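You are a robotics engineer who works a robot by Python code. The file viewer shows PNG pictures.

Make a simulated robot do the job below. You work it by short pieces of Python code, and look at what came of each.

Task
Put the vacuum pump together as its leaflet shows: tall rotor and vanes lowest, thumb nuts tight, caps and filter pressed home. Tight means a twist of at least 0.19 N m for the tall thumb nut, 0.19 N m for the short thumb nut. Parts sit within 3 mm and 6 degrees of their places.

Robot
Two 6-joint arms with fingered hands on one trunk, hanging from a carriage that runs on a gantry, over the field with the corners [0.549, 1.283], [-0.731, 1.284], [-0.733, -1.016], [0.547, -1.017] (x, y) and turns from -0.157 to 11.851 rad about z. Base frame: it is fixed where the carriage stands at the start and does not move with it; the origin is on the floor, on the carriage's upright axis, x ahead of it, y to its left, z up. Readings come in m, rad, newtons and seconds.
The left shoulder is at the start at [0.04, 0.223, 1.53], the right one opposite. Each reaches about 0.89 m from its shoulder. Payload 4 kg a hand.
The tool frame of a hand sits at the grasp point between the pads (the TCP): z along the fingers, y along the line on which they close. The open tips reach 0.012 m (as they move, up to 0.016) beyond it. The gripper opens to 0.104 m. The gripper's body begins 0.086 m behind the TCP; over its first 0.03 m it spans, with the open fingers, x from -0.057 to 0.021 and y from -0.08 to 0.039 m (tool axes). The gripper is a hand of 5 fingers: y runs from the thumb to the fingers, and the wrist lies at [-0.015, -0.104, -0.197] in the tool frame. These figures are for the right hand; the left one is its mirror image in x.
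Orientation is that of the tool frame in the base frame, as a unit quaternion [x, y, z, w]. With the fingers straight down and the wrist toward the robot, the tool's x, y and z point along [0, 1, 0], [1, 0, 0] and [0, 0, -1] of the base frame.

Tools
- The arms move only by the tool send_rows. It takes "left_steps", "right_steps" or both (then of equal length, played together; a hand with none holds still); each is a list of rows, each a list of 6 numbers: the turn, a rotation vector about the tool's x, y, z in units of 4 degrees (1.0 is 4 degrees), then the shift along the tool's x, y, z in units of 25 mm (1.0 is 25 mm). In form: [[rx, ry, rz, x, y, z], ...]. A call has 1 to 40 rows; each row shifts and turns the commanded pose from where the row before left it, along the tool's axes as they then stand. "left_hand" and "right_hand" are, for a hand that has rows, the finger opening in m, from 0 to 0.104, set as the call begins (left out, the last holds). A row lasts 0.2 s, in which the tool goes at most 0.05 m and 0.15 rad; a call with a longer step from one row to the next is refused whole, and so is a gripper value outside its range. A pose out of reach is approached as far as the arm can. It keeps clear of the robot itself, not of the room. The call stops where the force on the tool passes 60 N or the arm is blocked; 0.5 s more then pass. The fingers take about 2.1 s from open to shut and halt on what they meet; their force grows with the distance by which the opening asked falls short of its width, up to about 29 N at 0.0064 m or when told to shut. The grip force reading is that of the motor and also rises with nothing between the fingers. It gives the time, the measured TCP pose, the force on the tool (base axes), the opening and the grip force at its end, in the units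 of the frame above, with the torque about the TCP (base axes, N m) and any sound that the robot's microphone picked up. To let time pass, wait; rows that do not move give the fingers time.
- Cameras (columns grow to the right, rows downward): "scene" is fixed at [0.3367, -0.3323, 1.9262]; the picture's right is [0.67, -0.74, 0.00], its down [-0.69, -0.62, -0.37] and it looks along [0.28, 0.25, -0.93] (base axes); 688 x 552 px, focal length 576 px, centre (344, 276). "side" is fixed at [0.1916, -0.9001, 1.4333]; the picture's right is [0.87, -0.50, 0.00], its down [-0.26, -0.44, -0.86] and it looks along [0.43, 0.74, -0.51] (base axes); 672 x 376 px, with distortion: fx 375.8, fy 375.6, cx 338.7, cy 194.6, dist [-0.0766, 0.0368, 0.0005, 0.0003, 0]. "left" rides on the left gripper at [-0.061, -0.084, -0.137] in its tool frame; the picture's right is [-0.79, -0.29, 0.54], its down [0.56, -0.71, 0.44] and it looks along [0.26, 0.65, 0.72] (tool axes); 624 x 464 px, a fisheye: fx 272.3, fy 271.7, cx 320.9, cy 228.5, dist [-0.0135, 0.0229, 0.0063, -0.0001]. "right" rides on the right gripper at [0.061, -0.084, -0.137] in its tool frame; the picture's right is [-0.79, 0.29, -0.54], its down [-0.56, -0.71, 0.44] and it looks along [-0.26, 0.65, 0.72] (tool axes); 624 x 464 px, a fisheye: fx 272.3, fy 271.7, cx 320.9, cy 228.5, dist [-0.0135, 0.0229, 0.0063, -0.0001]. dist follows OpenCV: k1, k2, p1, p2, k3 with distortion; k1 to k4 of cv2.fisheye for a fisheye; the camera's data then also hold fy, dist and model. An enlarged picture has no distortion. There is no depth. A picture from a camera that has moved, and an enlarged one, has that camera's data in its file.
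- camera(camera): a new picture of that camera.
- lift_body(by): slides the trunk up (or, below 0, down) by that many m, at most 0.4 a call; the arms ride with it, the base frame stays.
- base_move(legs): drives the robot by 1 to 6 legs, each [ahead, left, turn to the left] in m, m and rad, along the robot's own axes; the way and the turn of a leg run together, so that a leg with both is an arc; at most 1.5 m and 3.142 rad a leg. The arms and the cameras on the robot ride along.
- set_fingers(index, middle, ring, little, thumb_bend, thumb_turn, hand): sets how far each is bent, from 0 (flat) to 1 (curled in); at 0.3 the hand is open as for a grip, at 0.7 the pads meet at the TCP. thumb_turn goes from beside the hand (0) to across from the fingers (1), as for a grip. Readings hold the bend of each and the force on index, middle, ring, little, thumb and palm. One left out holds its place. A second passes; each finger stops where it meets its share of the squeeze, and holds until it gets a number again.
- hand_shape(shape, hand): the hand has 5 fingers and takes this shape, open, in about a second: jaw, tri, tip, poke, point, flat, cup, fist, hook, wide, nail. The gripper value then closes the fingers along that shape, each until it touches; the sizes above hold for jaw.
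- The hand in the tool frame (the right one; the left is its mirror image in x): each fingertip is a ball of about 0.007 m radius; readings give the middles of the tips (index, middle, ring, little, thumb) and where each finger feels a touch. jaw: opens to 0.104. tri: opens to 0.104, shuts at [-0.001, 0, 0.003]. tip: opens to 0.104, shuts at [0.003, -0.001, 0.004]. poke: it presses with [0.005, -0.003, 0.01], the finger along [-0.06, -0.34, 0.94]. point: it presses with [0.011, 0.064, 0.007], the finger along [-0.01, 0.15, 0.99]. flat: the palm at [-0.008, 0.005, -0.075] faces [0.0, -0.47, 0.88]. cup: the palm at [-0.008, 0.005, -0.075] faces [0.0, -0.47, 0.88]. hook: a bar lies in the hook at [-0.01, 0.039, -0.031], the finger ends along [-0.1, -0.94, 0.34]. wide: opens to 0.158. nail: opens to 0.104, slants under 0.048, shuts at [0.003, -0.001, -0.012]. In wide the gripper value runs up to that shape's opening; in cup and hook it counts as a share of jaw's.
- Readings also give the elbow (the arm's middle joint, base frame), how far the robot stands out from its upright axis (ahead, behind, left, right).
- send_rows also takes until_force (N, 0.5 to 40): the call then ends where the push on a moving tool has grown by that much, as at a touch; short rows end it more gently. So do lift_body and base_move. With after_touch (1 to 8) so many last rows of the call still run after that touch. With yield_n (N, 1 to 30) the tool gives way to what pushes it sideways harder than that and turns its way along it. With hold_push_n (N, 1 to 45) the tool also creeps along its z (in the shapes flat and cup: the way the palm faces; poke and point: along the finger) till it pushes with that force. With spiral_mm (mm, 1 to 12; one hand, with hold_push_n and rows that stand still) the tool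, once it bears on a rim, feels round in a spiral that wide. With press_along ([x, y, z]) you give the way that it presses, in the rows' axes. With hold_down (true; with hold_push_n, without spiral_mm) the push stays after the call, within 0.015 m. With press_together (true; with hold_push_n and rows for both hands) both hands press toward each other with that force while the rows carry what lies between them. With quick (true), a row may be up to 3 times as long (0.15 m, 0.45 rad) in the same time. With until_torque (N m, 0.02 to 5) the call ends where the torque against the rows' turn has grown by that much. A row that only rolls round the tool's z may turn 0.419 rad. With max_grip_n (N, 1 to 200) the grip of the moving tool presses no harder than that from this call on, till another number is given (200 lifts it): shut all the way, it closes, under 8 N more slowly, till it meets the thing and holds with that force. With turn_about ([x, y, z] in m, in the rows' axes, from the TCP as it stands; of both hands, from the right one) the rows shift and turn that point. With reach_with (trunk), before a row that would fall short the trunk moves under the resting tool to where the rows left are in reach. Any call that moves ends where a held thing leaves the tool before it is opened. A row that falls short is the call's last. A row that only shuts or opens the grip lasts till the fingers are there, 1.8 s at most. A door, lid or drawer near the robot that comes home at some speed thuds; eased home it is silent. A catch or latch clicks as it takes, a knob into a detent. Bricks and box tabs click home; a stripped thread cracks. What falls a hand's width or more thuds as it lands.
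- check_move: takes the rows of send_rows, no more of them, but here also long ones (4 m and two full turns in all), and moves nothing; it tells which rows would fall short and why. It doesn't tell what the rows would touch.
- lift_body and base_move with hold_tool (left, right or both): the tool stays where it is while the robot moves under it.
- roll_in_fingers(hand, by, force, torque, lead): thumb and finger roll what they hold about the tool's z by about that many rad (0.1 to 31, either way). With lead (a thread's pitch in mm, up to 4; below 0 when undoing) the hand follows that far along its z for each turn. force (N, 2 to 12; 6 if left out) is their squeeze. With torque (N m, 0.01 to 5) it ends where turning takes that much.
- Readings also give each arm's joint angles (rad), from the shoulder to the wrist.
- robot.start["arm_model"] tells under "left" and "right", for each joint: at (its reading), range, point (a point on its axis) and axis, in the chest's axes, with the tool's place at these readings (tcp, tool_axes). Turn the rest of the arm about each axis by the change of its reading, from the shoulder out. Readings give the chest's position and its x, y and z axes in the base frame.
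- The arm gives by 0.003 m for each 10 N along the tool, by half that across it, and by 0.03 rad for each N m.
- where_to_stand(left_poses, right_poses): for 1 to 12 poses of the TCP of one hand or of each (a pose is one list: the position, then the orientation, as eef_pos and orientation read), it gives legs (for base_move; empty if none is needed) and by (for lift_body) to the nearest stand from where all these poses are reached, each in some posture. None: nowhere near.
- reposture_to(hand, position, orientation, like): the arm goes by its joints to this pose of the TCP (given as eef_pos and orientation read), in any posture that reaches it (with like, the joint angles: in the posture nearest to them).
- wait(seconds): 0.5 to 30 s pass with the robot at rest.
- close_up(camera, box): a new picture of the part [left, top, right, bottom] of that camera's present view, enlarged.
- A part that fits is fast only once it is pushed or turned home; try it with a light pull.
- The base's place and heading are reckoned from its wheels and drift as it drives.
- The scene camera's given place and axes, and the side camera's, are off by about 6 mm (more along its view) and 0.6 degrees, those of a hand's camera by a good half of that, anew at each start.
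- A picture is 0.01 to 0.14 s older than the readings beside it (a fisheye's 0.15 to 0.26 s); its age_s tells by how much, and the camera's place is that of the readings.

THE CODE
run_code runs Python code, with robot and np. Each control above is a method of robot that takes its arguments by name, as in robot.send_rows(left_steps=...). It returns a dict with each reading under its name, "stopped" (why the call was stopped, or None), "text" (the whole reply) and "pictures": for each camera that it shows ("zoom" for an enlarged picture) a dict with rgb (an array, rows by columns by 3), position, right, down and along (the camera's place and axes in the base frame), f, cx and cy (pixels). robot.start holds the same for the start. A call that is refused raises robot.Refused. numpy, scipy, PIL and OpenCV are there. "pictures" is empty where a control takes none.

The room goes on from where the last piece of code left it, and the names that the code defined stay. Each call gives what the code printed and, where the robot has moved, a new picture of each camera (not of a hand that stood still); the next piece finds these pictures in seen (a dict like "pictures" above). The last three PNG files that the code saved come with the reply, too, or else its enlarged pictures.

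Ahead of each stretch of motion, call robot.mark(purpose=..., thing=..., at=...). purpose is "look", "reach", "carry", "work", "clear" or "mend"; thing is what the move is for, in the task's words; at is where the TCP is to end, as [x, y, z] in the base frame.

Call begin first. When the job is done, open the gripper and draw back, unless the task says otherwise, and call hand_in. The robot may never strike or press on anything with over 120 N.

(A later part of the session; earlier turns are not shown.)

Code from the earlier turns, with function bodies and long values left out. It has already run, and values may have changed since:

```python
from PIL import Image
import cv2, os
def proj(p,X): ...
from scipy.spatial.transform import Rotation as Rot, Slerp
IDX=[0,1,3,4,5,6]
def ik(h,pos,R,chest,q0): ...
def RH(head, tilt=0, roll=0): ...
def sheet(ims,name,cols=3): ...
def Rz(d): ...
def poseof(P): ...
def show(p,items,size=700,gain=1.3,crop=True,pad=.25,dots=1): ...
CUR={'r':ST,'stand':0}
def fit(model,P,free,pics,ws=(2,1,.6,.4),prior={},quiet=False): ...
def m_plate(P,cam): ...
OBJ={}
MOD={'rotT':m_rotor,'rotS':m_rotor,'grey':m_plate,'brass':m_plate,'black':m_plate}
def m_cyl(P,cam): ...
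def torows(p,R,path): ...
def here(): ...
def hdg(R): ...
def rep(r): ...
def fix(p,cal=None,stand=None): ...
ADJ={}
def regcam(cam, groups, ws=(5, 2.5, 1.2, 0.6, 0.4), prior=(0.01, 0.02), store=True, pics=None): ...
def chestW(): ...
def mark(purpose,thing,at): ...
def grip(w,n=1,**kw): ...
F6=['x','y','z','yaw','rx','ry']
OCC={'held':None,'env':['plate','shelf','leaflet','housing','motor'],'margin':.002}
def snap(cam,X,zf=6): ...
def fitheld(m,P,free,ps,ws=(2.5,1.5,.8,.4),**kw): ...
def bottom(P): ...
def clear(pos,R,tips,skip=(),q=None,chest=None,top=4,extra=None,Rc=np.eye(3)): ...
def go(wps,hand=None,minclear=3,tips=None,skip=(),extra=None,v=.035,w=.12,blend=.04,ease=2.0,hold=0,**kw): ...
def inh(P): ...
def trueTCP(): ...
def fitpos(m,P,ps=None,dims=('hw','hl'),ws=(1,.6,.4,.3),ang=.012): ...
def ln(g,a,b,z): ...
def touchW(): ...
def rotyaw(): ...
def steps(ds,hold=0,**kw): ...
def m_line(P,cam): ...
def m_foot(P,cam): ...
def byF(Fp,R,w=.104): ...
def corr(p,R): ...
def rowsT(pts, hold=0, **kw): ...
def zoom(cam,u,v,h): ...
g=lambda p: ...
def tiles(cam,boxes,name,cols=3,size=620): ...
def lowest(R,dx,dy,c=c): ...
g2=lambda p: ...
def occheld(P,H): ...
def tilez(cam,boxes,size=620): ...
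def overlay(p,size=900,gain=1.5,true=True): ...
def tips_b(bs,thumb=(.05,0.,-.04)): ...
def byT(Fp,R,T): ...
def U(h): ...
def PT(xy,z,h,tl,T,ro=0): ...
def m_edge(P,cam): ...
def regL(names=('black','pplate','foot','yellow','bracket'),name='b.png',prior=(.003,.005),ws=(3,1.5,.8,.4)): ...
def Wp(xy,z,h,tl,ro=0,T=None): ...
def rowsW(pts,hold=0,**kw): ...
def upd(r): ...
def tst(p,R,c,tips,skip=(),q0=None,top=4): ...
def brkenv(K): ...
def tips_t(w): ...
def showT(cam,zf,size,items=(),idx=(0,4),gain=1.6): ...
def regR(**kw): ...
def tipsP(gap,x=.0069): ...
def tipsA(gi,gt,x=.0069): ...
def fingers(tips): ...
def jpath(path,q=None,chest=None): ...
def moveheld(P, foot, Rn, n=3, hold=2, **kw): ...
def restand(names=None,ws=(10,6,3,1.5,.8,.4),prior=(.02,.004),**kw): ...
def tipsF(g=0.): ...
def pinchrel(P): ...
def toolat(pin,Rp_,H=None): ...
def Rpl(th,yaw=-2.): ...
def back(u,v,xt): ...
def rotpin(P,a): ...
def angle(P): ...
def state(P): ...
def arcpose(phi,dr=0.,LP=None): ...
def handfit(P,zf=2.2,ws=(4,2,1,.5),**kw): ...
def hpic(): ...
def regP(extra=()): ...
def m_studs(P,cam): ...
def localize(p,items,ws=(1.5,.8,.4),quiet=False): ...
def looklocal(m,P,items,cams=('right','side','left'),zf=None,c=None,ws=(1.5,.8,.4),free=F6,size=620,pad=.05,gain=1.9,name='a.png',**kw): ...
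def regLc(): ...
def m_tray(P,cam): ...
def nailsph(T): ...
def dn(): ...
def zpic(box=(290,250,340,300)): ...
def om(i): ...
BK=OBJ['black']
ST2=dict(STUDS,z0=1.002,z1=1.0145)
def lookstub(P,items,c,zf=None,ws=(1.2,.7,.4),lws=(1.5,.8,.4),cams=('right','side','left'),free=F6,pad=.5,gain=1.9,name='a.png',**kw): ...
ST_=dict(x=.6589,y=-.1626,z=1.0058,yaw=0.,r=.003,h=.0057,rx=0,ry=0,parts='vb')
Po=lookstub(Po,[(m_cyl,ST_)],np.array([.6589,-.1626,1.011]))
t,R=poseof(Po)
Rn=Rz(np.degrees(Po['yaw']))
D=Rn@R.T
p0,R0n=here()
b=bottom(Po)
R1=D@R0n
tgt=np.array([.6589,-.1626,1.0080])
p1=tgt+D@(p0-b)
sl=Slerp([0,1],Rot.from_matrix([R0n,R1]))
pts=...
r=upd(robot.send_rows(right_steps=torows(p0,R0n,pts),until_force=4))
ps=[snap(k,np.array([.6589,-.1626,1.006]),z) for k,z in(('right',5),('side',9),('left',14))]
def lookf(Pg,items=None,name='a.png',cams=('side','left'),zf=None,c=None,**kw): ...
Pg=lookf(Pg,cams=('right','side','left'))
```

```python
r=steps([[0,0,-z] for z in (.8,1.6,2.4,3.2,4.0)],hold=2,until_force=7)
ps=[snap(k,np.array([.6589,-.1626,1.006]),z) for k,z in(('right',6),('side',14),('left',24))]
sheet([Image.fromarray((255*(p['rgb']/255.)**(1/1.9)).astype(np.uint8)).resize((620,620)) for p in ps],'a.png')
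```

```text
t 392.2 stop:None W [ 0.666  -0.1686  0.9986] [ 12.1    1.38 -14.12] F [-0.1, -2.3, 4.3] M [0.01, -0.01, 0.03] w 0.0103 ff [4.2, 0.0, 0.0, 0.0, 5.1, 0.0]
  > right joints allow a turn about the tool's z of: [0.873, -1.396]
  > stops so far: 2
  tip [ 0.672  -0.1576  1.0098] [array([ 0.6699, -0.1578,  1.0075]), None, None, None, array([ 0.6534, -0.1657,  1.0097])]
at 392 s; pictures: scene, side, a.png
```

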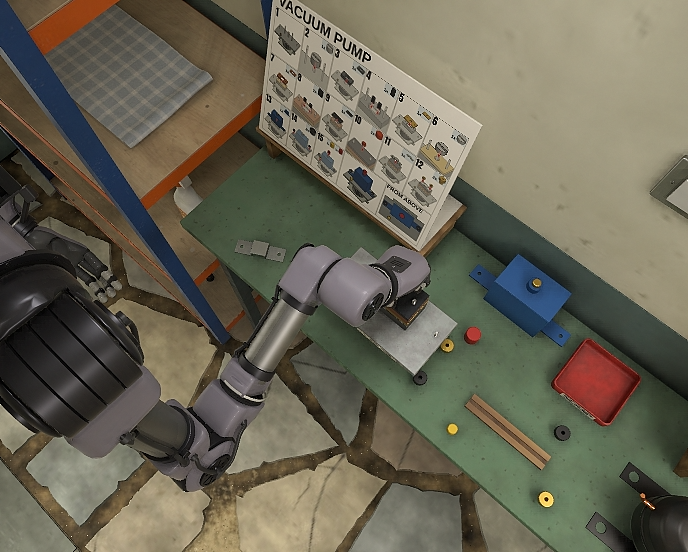

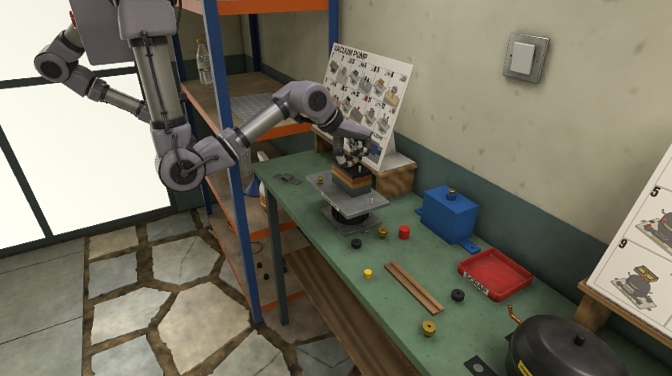

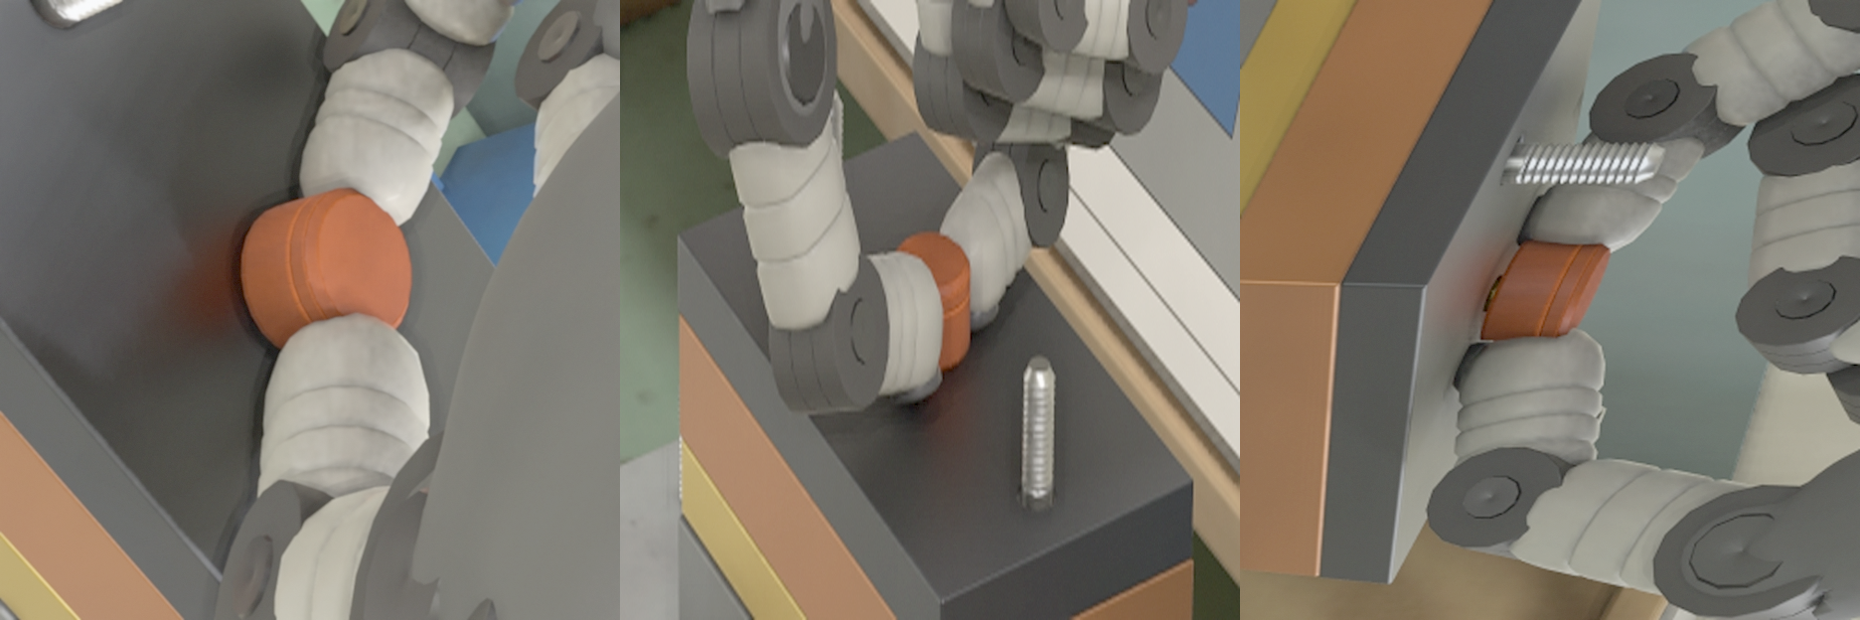

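```python
r=steps([[0,0,1.0],[0,0,2.2],[0,0,3.6]],hold=1,right_hand=.0145)
r=grip(0.0,2,max_grip_n=18)
ps=[snap(k,np.array([.6589,-.1626,1.006]),z) for k,z in(('right',6),('side',14),('left',24))]
sheet([Image.fromarray((255*(p['rgb']/255.)**(1/1.9)).astype(np.uint8)).resize((620,620)) for p in ps],'a.png')
```

```text
t 393.1 stop:None W [ 0.6654 -0.1681  0.9991] [ 12.15   1.21 -14.1 ] F [0.6, -0.3, 0.3] M [0.0, 0.0, 0.01] w 0.013 ff [0.1, 0.0, 0.0, 0.0, 0.2, 0.0]
  > right joints allow a turn about the tool's z of: [0.873, -1.396]
  > stops so far: 2
  tip [ 0.674  -0.1567  1.0105] None
t 394.0 stop:None W [ 0.6647 -0.1684  0.999 ] [ 12.15   1.21 -14.1 ] F [-1.4, -0.8, 0.2] M [0.01, 0.01, 0.03] w 0.0101 ff [6.5, 0.0, 0.0, 0.0, 8.4, 0.0]
  > right joints allow a turn about the tool's z of: [0.873, -1.396]
  > stops so far: 2
  tips [[0.0071, 0.0082, -0.0126], [-0.0096, -0.0038, -0.0508], [-0.0263, -0.0071, -0.0597], [-0.0422, -0.0104, -0.0655], [-0.0003, -0.0128, -0.0147]] grip 7.5 bend [0.75, 0.95, 0.98, 0.98, 0.5, 1.0]
at 394 s; pictures: scene, side, a.png
```

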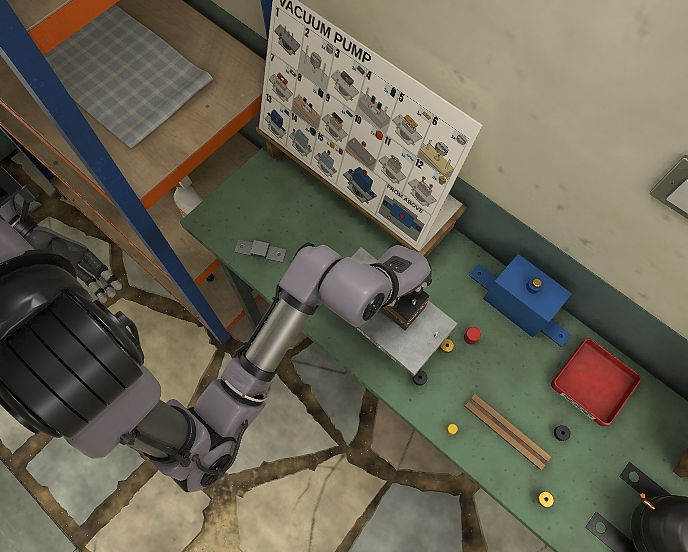

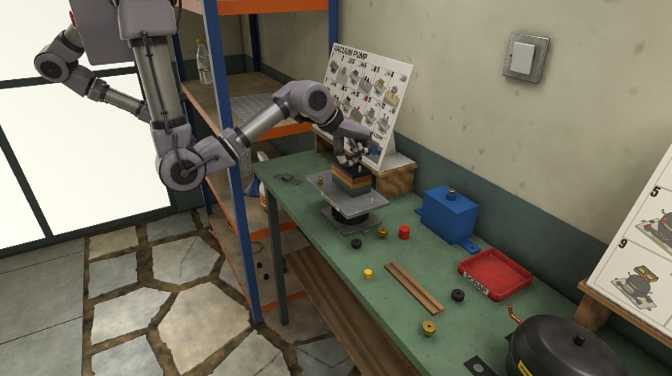

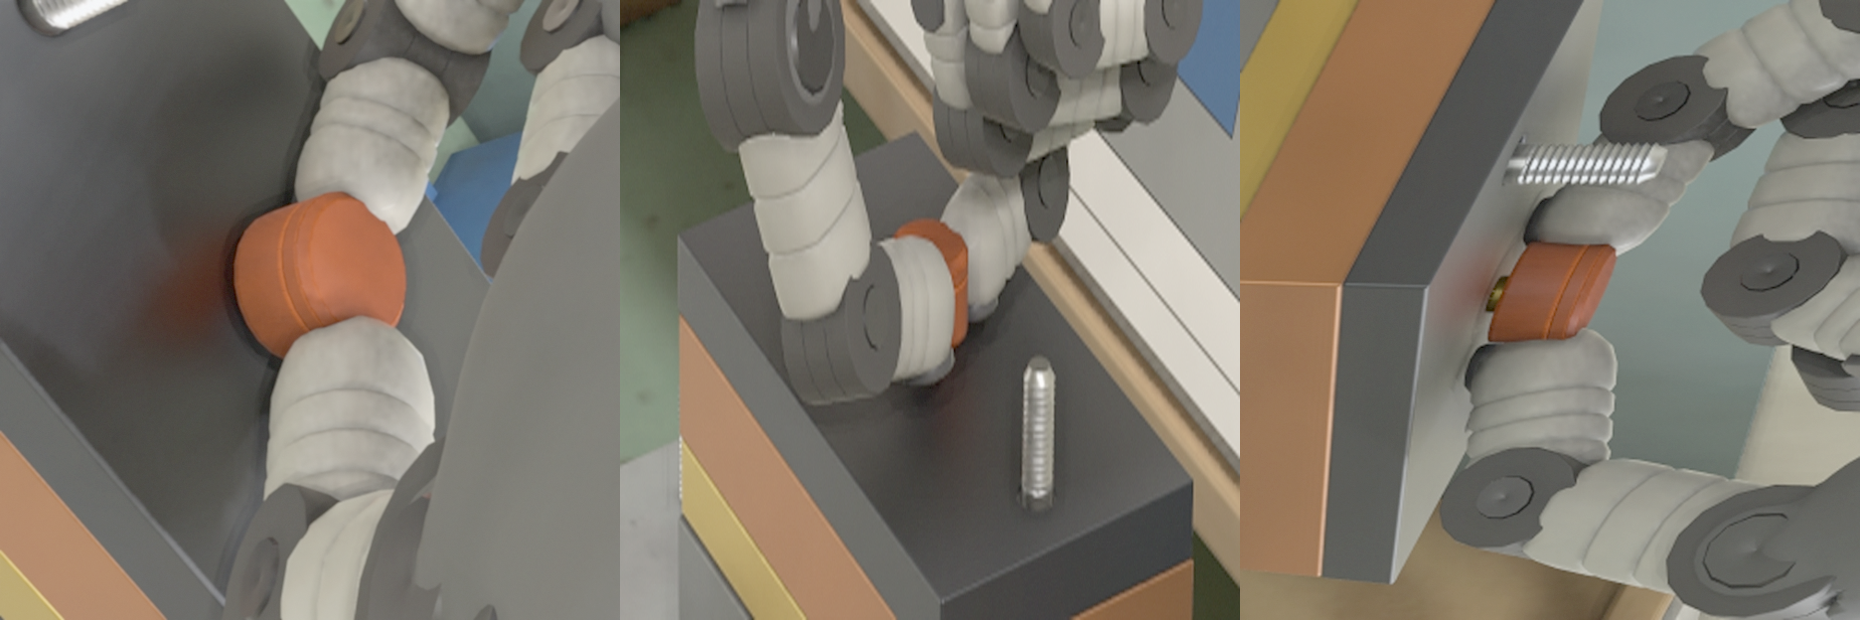

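```python
r=steps([[0,0,.3],[0,0,2],[0,0,6],[0,0,10],[0,0,12.5]],right_hand=.0145)
r=grip(0.0,2,max_grip_n=12)
ps=[snap(k,np.array([.6589,-.1626,1.011]),z) for k,z in(('right',6),('side',14),('left',24))]
sheet([Image.fromarray((255*(p['rgb']/255.)**(1/1.9)).astype(np.uint8)).resize((620,620)) for p in ps],'a.png')
```

```text
t 395.9 stop:None W [ 0.6657 -0.1682  1.0129] [ 12.18   1.44 -14.2 ] F [-0.1, -0.1, 0.3] M [0.01, 0.02, 0.0] w 0.0128 ff [0.3, 0.0, 0.0, 0.0, 0.4, 0.0]
  > right joints allow a turn about the tool's z of: [0.873, -1.396]
  > stops so far: 2
  tip [ 0.6737 -0.1563  1.0228] None
t 397.2 stop:stopped in row 2 (right hand): the held thing left the tool; the commanded pose is now the measured one W [ 0.6656 -0.1682  1.0127] [ 12.17   1.37 -14.11] F [0.3, 1.0, -0.2] M [0.01, 0.0, 0.01] w 0.0001 ff [0.0, 0.1, 0.1, 0.0, 0.0, 0.1]
  > right joints allow a turn about the tool's z of: [0.873, -1.396]
  > stops so far: 2
  > stopped in row 2 (right hand): the held thing left the tool; the commanded pose is now the measured one
  tips [[0.006, 0.0029, -0.0126], [-0.0093, -0.0039, -0.0479], [-0.0264, -0.0075, -0.0565], [-0.0423, -0.0095, -0.0615], [0.0009, -0.0076, -0.0132]] grip 4.9 bend [0.76, 0.93, 0.95, 0.96, 0.56, 1.0]
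at 397 s; pictures: scene, right, side, a.png
```

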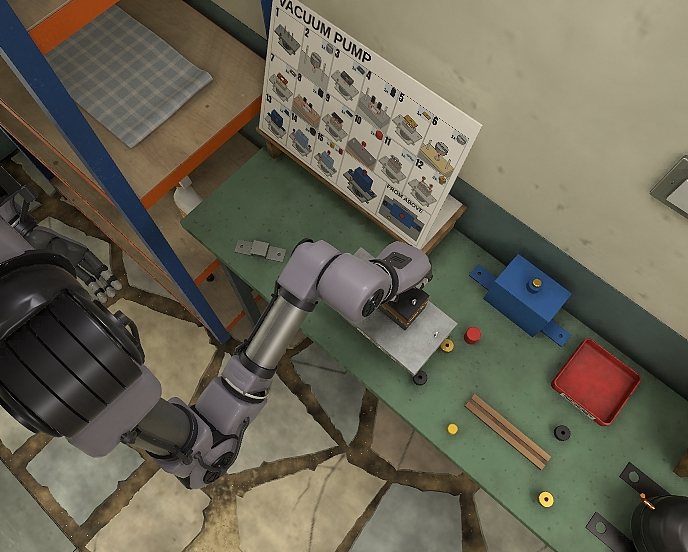

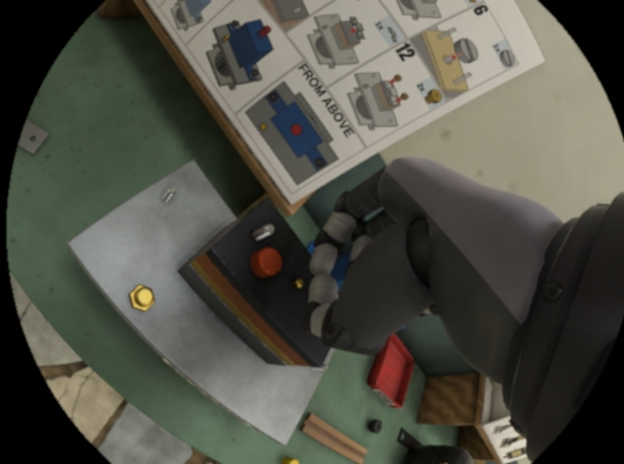

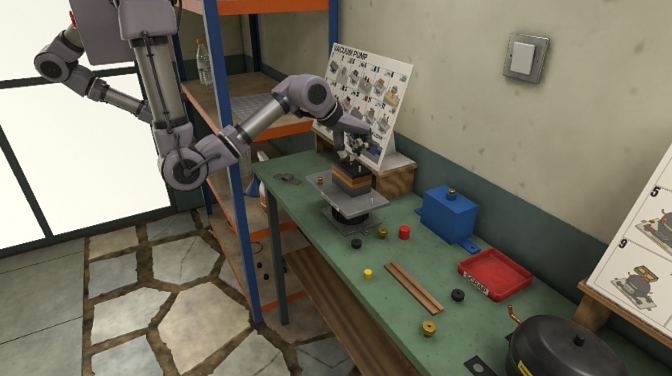

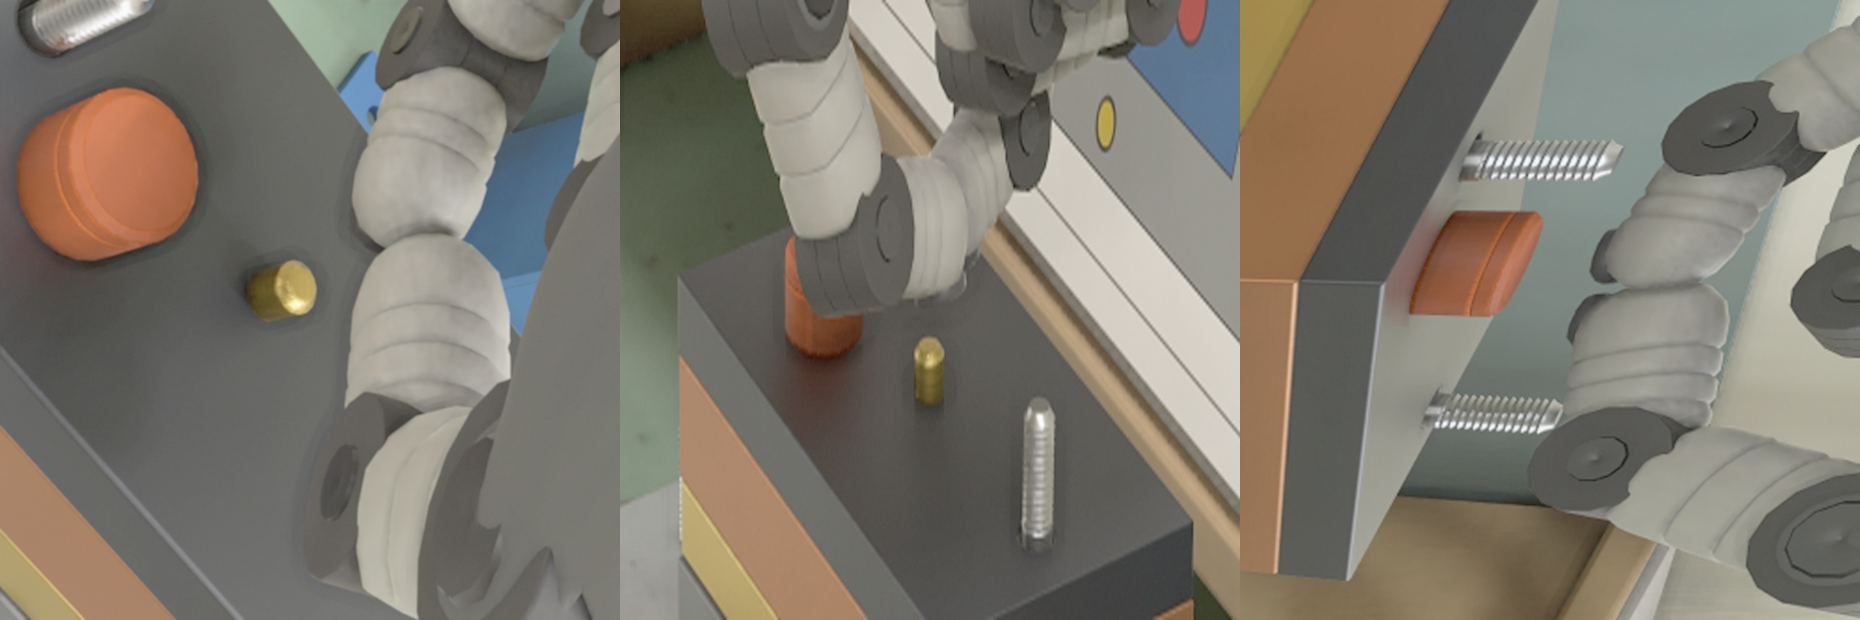

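```python
OCC['held']=None
G=[(m_plate,BK,2.2),(MOD['pplate'],OBJ['pplate'],1.5),(m_cyl,ST_,5),(m_plate,dict(OBJ['brass'],parts='vb',rh=1e-4,rb=0),2.2)]
pics=regcam('right',G,ws=(3,2,1.2,.6,.4))
p=snap('right',np.array([.655,-.145,1.005]),4);q=fix(p)
rgb=p['rgb'].astype(float);M=(rgb[...,0]>1.9*rgb[...,1])&(rgb[...,0]>60)&(rgb[...,0]>2.5*rgb[...,2])
n,lab,st,cen=cv2.connectedComponentsWithStats(M.astype(np.uint8));
best=None
for x in np.arange(.635,.675,.001):
    for y in np.arange(-.155,-.125,.001):
        uv=proj(q,np.array([[x,y,1.0047]]))[0]
        for k in range(1,n):
            if 3000<st[k,4]<25000 and abs(st[k,2]/st[k,3]-1)<.35:
                d=np.linalg.norm(uv-cen[k])
                if best is None or d<best[0]: best=(d,x,y)
print(best)
Pf=dict(Po,x=best[1],y=best[2],z=1.0093,rx=0,ry=0,yaw=0)
ps=[localize(snap(k,np.array([best[1],best[2]-.008,1.004]),z),[(m_cyl,ST_)],ws=(1.5,.8,.4)) for k,z in(('right',4),('side',9),('left',14))]
Pf=fit(m_cyl,Pf,('x','y','z'),ps[:2],(2,1.2,.6,.4))
sheet([show(p,[(m_cyl,Pf),(m_cyl,ST_),(m_studs,ST2)],620,pad=.1,gain=1.9,dots=.5) for p in ps],'a.png')
pt,Rt=trueTCP();print(pt,hdg(Rt),here()[0])
```

```text
right reg [-0.51 -3.61  2.95] [0.65 0.74 0.06] [(239, 0.72), (192, 0.84), (21, 0.57), (94, 0.23)]
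(np.float64(2.5568152754581637), np.float64(0.65), np.float64(-0.13699999999999998))
right local shift mm [-0.18 -0.39] 23 0.78
side local shift mm [-0.62  0.25] 23 0.83
left local shift mm [ 0.49 -0.01] 4 1.0
{'x': 649.57, 'y': -137.33, 'z': 1009.2} [('right', 107, 0.84), ('side', 60, 0.73)]
[ 0.6637 -0.1678  1.012 ] [ 12.2176   0.784  -13.3174] [ 0.6656 -0.1682  1.0127]
at 397 s; pictures: a.png
```

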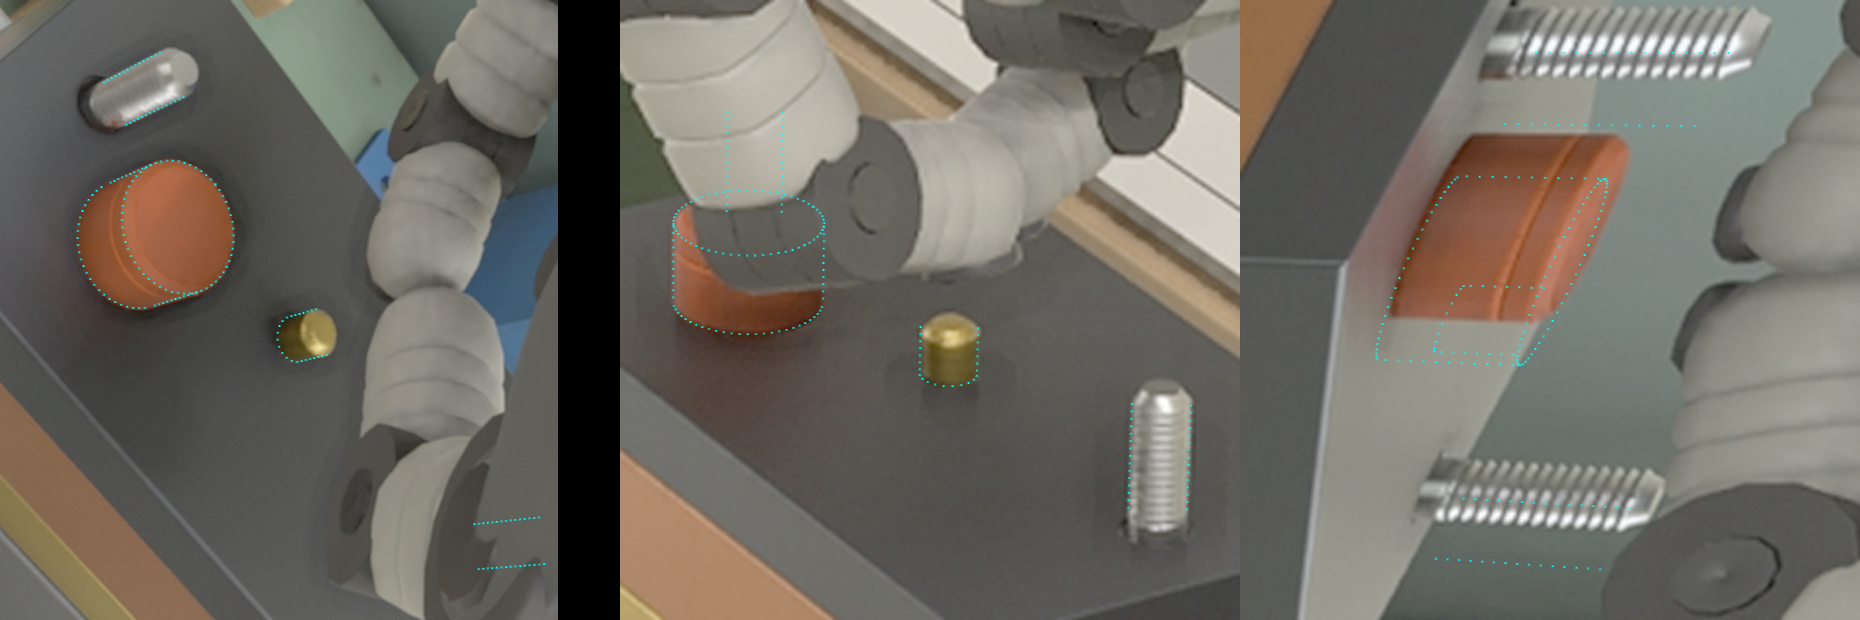

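```python
Tn=np.array(CUR['r']['right_fingertips']);c,Rc=chestW()
def tips_n(w):
    T=Tn.copy();T[0]=[.006+.05*w,.0029+.56*w,-.0127];T[4]=[.0009-.03*w,-.0076-.56*w,-.0135];return T
T=tips_n(.024);ex=nailsph(T);mid=(tips_n(.013)[0]+tips_n(.013)[4])/2;print(mid)
for head in (-35,-25,-15):
  for roll in (0,-5,-10):
    R=RH(head,1.5,roll);out=[]
    for tgt,TT in (([Pf['x'],Pf['y'],1.0001+.0102],T),([.6589,-.1626,1.0001+.012],T)):
        p=np.array(tgt)-R@mid;q,e=ik('right',Rc.T@(p-c)+c,Rc.T@R,c,np.array(CUR['r']['right_joint angles']))
        out.append(clear(p,R,TT,('stack',),q,c,2,nailsph(TT),Rc))
    print(head,roll,np.round(q[IDX],2),out)
```

```text
[ 0.0036 -0.0024 -0.0131]
-35 0 [-0.06 -0.04  2.05 -0.4  -1.41  0.55] [[(10.0, 'stub', 'held'), (13.6, 'studL', 'i')], [(9.4, 'studR', 'r'), (10.0, 'stub', 't')]]
-35 -5 [-0.03 -0.08  2.01 -0.5  -1.43  0.49] [[(9.9, 'stub', 'held'), (13.6, 'studL', 'i')], [(9.9, 'stub', 'i'), (12.1, 'studR', 'r')]]
-35 -10 [-0.01 -0.12  1.97 -0.6  -1.44  0.44] [[(9.8, 'stub', 'held'), (13.6, 'studL', 'i')], [(9.8, 'stub', 'i'), (14.7, 'studR', 'r')]]
-25 0 [-0.09  0.04  2.09 -0.24 -1.39  0.42] [[(11.1, 'studL', 'i'), (12.0, 'stub', 'm')], [(8.9, 'studR', 'r'), (9.9, 'stub', 't')]]
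-25 -5 [-0.06 -0.03  2.06 -0.36 -1.4   0.35] [[(11.1, 'studL', 'i'), (13.3, 'stub', 'i')], [(10.0, 'stub', 'i'), (11.9, 'studR', 'r')]]
-25 -10 [-0.04 -0.08  2.02 -0.47 -1.4   0.3 ] [[(11.2, 'studL', 'i'), (13.2, 'stub', 'i')], [(9.8, 'stub', 'i'), (14.8, 'studR', 'r')]]
-15 0 [-0.11  0.12  2.12 -0.08 -1.36  0.31] [[(8.5, 'studL', 'i'), (12.2, 'stub', 'm')], [(9.0, 'studR', 'r'), (9.8, 'stub', 't')]]
-15 -5 [-0.09  0.05  2.1  -0.2  -1.38  0.23] [[(8.5, 'studL', 'i'), (13.7, 'stub', 'm')], [(9.9, 'stub', 't'), (12.1, 'studR', 'r')]]
-15 -10 [-0.07 -0.02  2.07 -0.32 -1.37  0.16] [[(8.6, 'studL', 'i'), (15.1, 'stub', 'm')], [(9.9, 'stub', 'i'), (15.2, 'studR', 'r')]]
at 397 s; pictures: none, as the robot has not moved
```

```python
R=RH(-15,1.5,-5);tg=np.array([Pf['x'],Pf['y'],1.0001+.0105]);p=tg-R@mid
pc,Rcmd=corr(p,R);p0,R0n=here()
wps=[(p0+[-.002,.004,.004],Slerp([0,1],Rot.from_matrix([R0n,Rcmd]))(.4).as_matrix()),(pc+[0,0,.014],Rcmd),(pc+[0,0,.003],Rcmd)]
mark('mend','orange filter',pc)
go(wps,hand=.024,tips=T,extra=nailsph(T),skip=('stack',),v=.012,w=.1,blend=.008,hold=2)
G=[(m_plate,BK,2.2),(MOD['pplate'],OBJ['pplate'],1.5),(m_cyl,ST_,5),(m_cyl,Pf,5)]
pics=regcam('right',G,ws=(3,2,1.2,.6,.4))
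pt,Rt=trueTCP();TT=np.array(CUR['r']['right_fingertips'])@Rt.T+pt;print(TT[[0,4]],(TT[0]+TT[4])/2,Pf['x'],Pf['y'])
sheet([showT('right',4,620,[(m_cyl,Pf)]),showT('side',9,620,[(m_cyl,Pf)]),Image.fromarray((255*(snap('left',tg,18)['rgb']/255.)**(1/1.9)).astype(np.uint8)).resize((620,620))],'a.png')
```

```text
8 rows ikerr 0.0000 margins [1.05 0.31 0.35 2.55 0.61 2.81] |j6|>1.36 qend [-0.1  -0.09  2.12 -0.32 -1.36  0.16] 
   [(9.7, 'studL', 'i', 0.85), (16.2, 'stub', 't', 0.0), (28.2, 'studR', 'r', 0.92), (52.6, 'inlet', 'held', 0.92), (67.8, 'plate', 'held', 0.92), (76.5, 'motor', 'held', 0.92)]
t 399.4 stop:None W [ 0.653  -0.1422  1.0013] [-15.07   1.78  -5.98] F [0.2, 0.1, 0.2] M [0.0, 0.0, 0.01] w 0.024 ff [0.1, 0.0, 0.1, 0.1, 0.0, 0.0]
  > right joints allow a turn about the tool's z of: [0.175, -1.92]
  > stops so far: 2
  miss mm [ 0.11  0.77 -0.3 ] deg [-0.11  0.33  0.05]
right reg [-2.83 -0.83  1.08] [ 0.2  -0.08 -0.06] [(141, 0.74), (105, 0.98), (15, 0.93), (72, 0.99)]
[[ 0.6702 -0.1373  1.0128]
 [ 0.6318 -0.1349  1.0139]] [ 0.651  -0.1361  1.0134] 0.6495716855030671 -0.1373335648625694
at 399 s; pictures: scene, right, side, a.png
```

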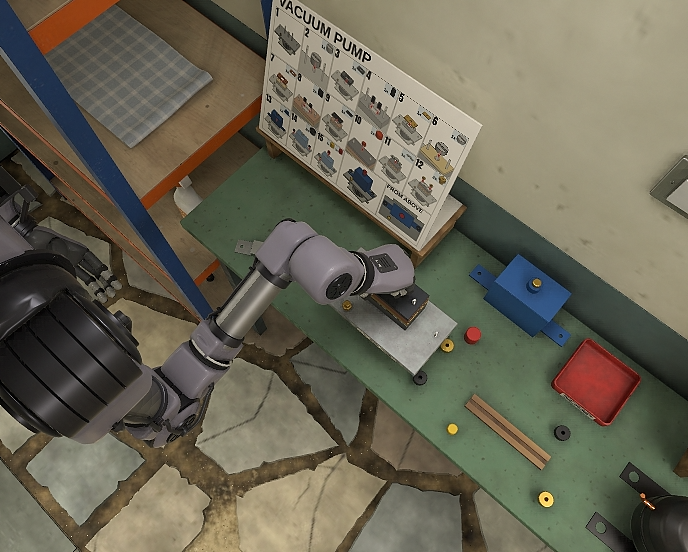

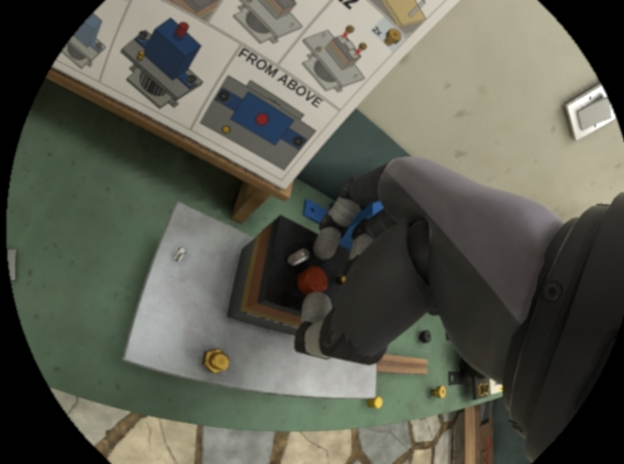

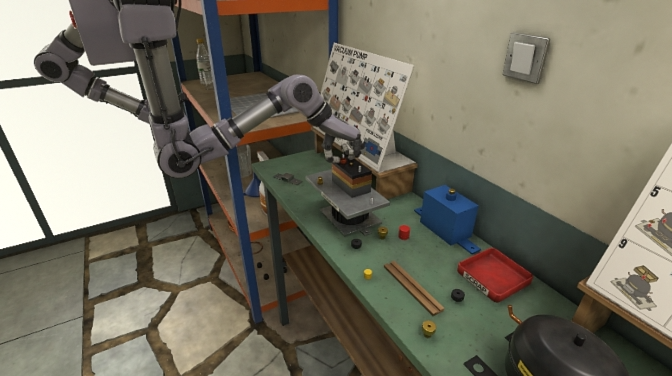

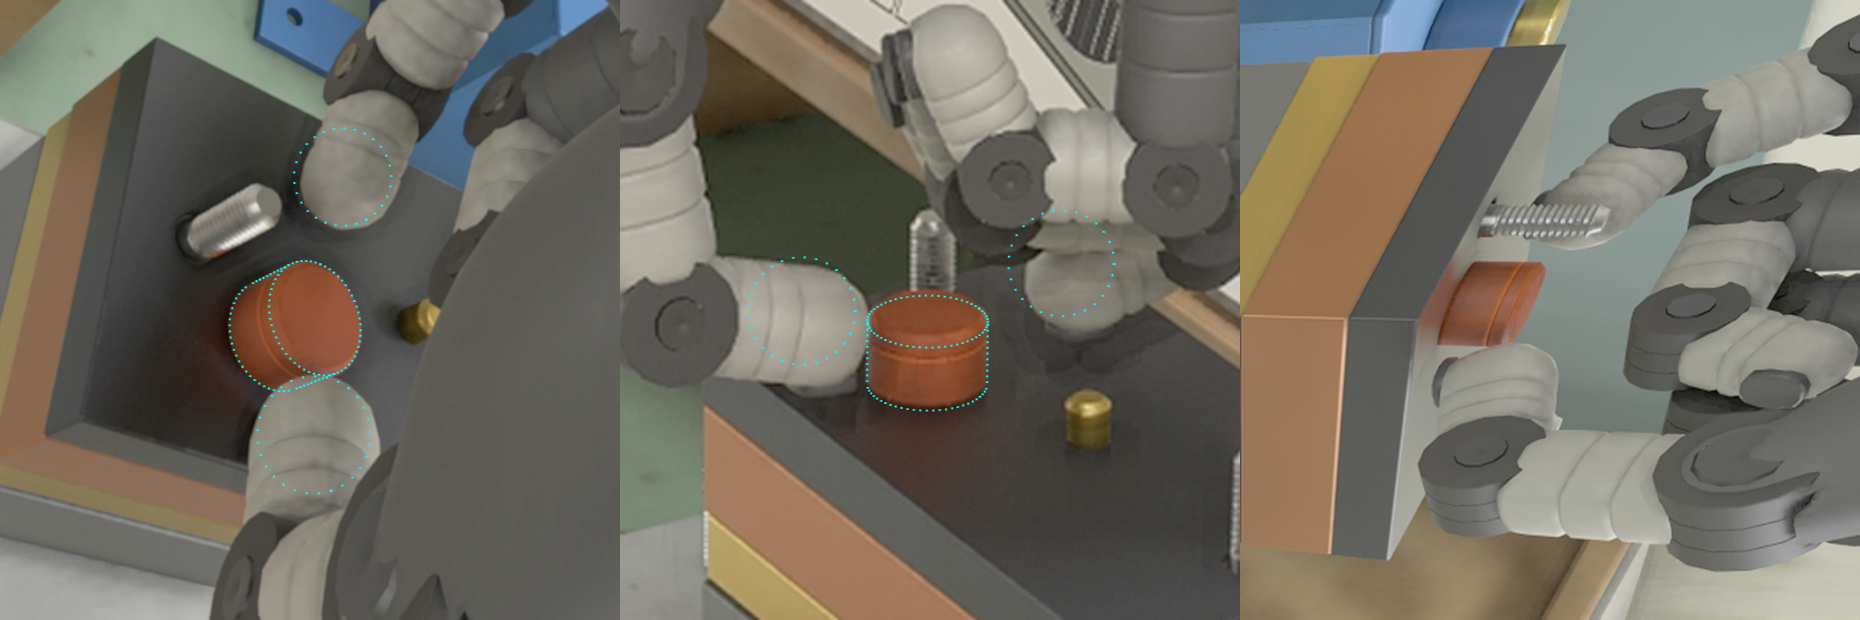

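```python
r=steps([[-.7,-.9,-1.2],[-1.1,-1.4,-2.4],[-1.1,-1.4,-3.3]],until_force=3)
r=grip(0.0,2,max_grip_n=6)
ps=[snap(k,tg-[0,0,.004],z) for k,z in(('right',6),('side',14),('left',24))]
sheet([Image.fromarray((255*(p['rgb']/255.)**(1/1.9)).astype(np.uint8)).resize((620,620)) for p in ps],'a.png')
```

```text
t 400.2 stop:None W [ 0.6518 -0.1419  0.9997] [-15.07   1.78  -5.98] F [0.1, -0.6, 0.4] M [0.01, 0.01, 0.0] w 0.024 ff [0.1, 0.1, 0.0, 0.0, 0.0, 0.0]
  > right joints allow a turn about the tool's z of: [0.175, -1.92]
  > stops so far: 2
  tip [ 0.671  -0.1372  1.0113] None
t 401.7 stop:None W [ 0.652  -0.1419  0.9999] [-15.07   1.78  -5.98] F [-0.3, 1.0, 0.4] M [0.02, 0.01, 0.01] w 0.0097 ff [3.7, 0.1, 0.1, 0.1, 3.4, 0.0]
  > right joints allow a turn about the tool's z of: [0.175, -1.92]
  > stops so far: 2
  tips [[0.0073, 0.0094, -0.0118], [-0.0097, -0.0038, -0.0541], [-0.0262, -0.006, -0.0623], [-0.0417, -0.0098, -0.0662], [0.0005, -0.0147, -0.0126]] grip 4.6 bend [0.74, 0.97, 0.99, 1.0, 0.5, 1.0]
at 402 s; pictures: scene, right, side, a.png
```

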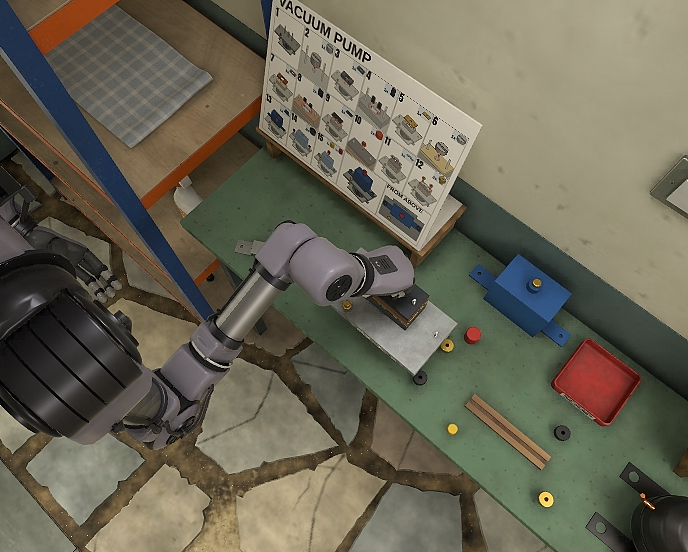

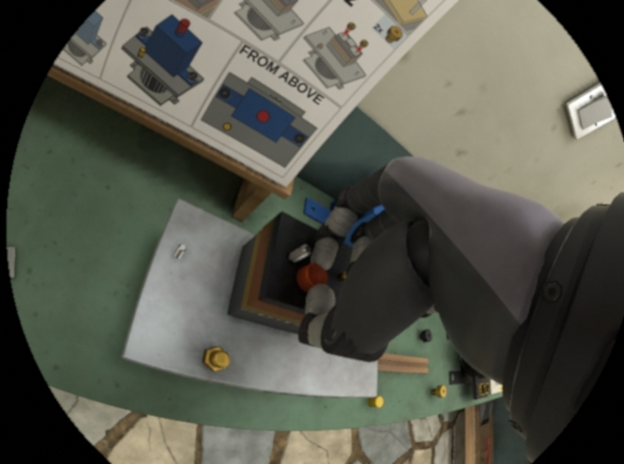

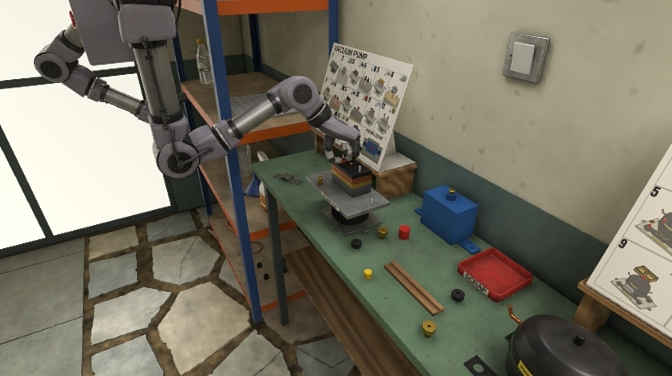

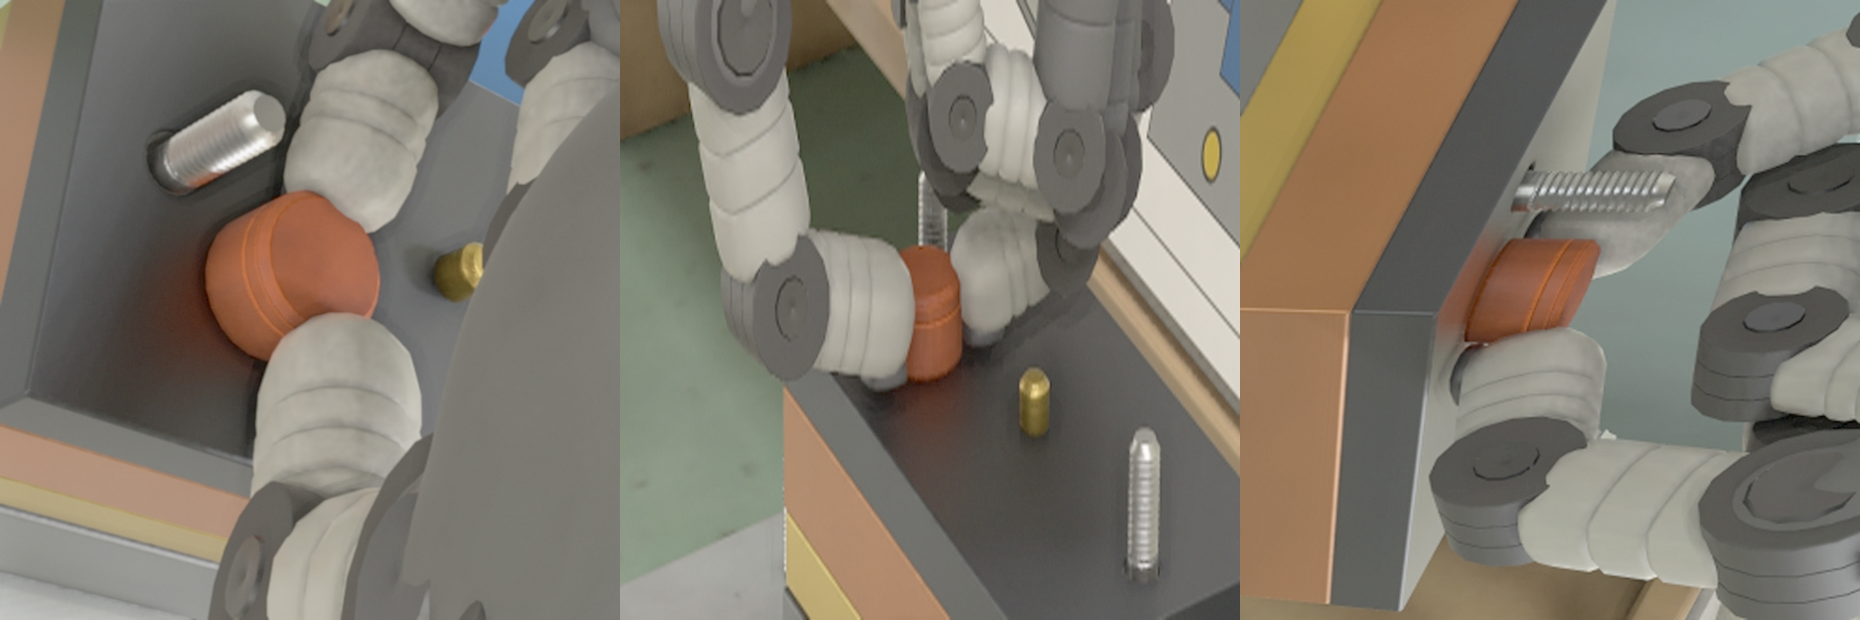

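```python
mark('mend','orange filter',here()[0]+[.0093,-.0253,.0105])
r=steps([[0,0,2],[0,-.5,7],[1.5,-4,11.5],[4.6,-12.5,12.5],[7.8,-21,12],[9.3,-25.3,10.5]],hold=2)
OCC['held']=None
G=[(m_plate,BK,2.2),(MOD['pplate'],OBJ['pplate'],1.5),(m_studs,ST2,2.5)]
pics=regcam('right',G,ws=(3,2,1.2,.6,.4))
pl=regcam('left',[(m_plate,BK,8),(MOD['pplate'],OBJ['pplate'],5),(MOD['foot'],OBJ['foot'],6),(MOD['bracket'],OBJ['bracket'],6)],ws=(8,4,2,1,.5))
Po=dict(Pf,x=.6589,y=-.1626,z=1.0197)
OCC['held']=np.array([[*(poseof(Po)[0]-[0,0,.0045]),.009]])
Po=lookstub(Po,[(m_cyl,ST_)],np.array([.6589,-.1626,1.011]),ws=(2.5,1.5,.8,.4));print(bottom(Po))
```

```text
t 403.5 stop:None W [ 0.6607 -0.168   1.009 ] [-15.07   1.78  -5.98] F [0.7, -0.3, 0.0] M [-0.01, 0.0, -0.01] w 0.0096 ff [2.4, 0.1, 0.0, 0.0, 2.5, 0.1]
  > right joints allow a turn about the tool's z of: [0.873, -1.92]
  > stops so far: 2
  tip [ 0.6716 -0.1621  1.0203] [array([ 0.6671, -0.1605,  1.0206]), None, None, None, array([ 0.6523, -0.1615,  1.0214])]
right reg [-0.84 -1.35  1.86] [ 0.28  0.22 -0.17] [(185, 0.9), (108, 0.99), (30, 0.87)]
left reg [-2.84 -3.    0.61] [ 0.    0.14 -0.04] [(318, 0.71), (225, 0.63), (152, 0.99), (418, 0.86)]
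right local shift mm [-0.44  0.05] 11 0.82
side local shift mm [-0.88  0.16] 24 1.0
left local shift mm [-0.66 -0.14] 24 0.92
{'x': 657.9, 'y': -161.36, 'z': 1020.1, 'yaw': 3.8, 'rx': -3.22, 'ry': -2.77} [('right', 57, 0.89), ('side', 50, 0.62), ('left', 67, 0.87)]
[ 0.6583 -0.1619  1.011 ]
at 404 s; pictures: scene, right, side, a.png
```

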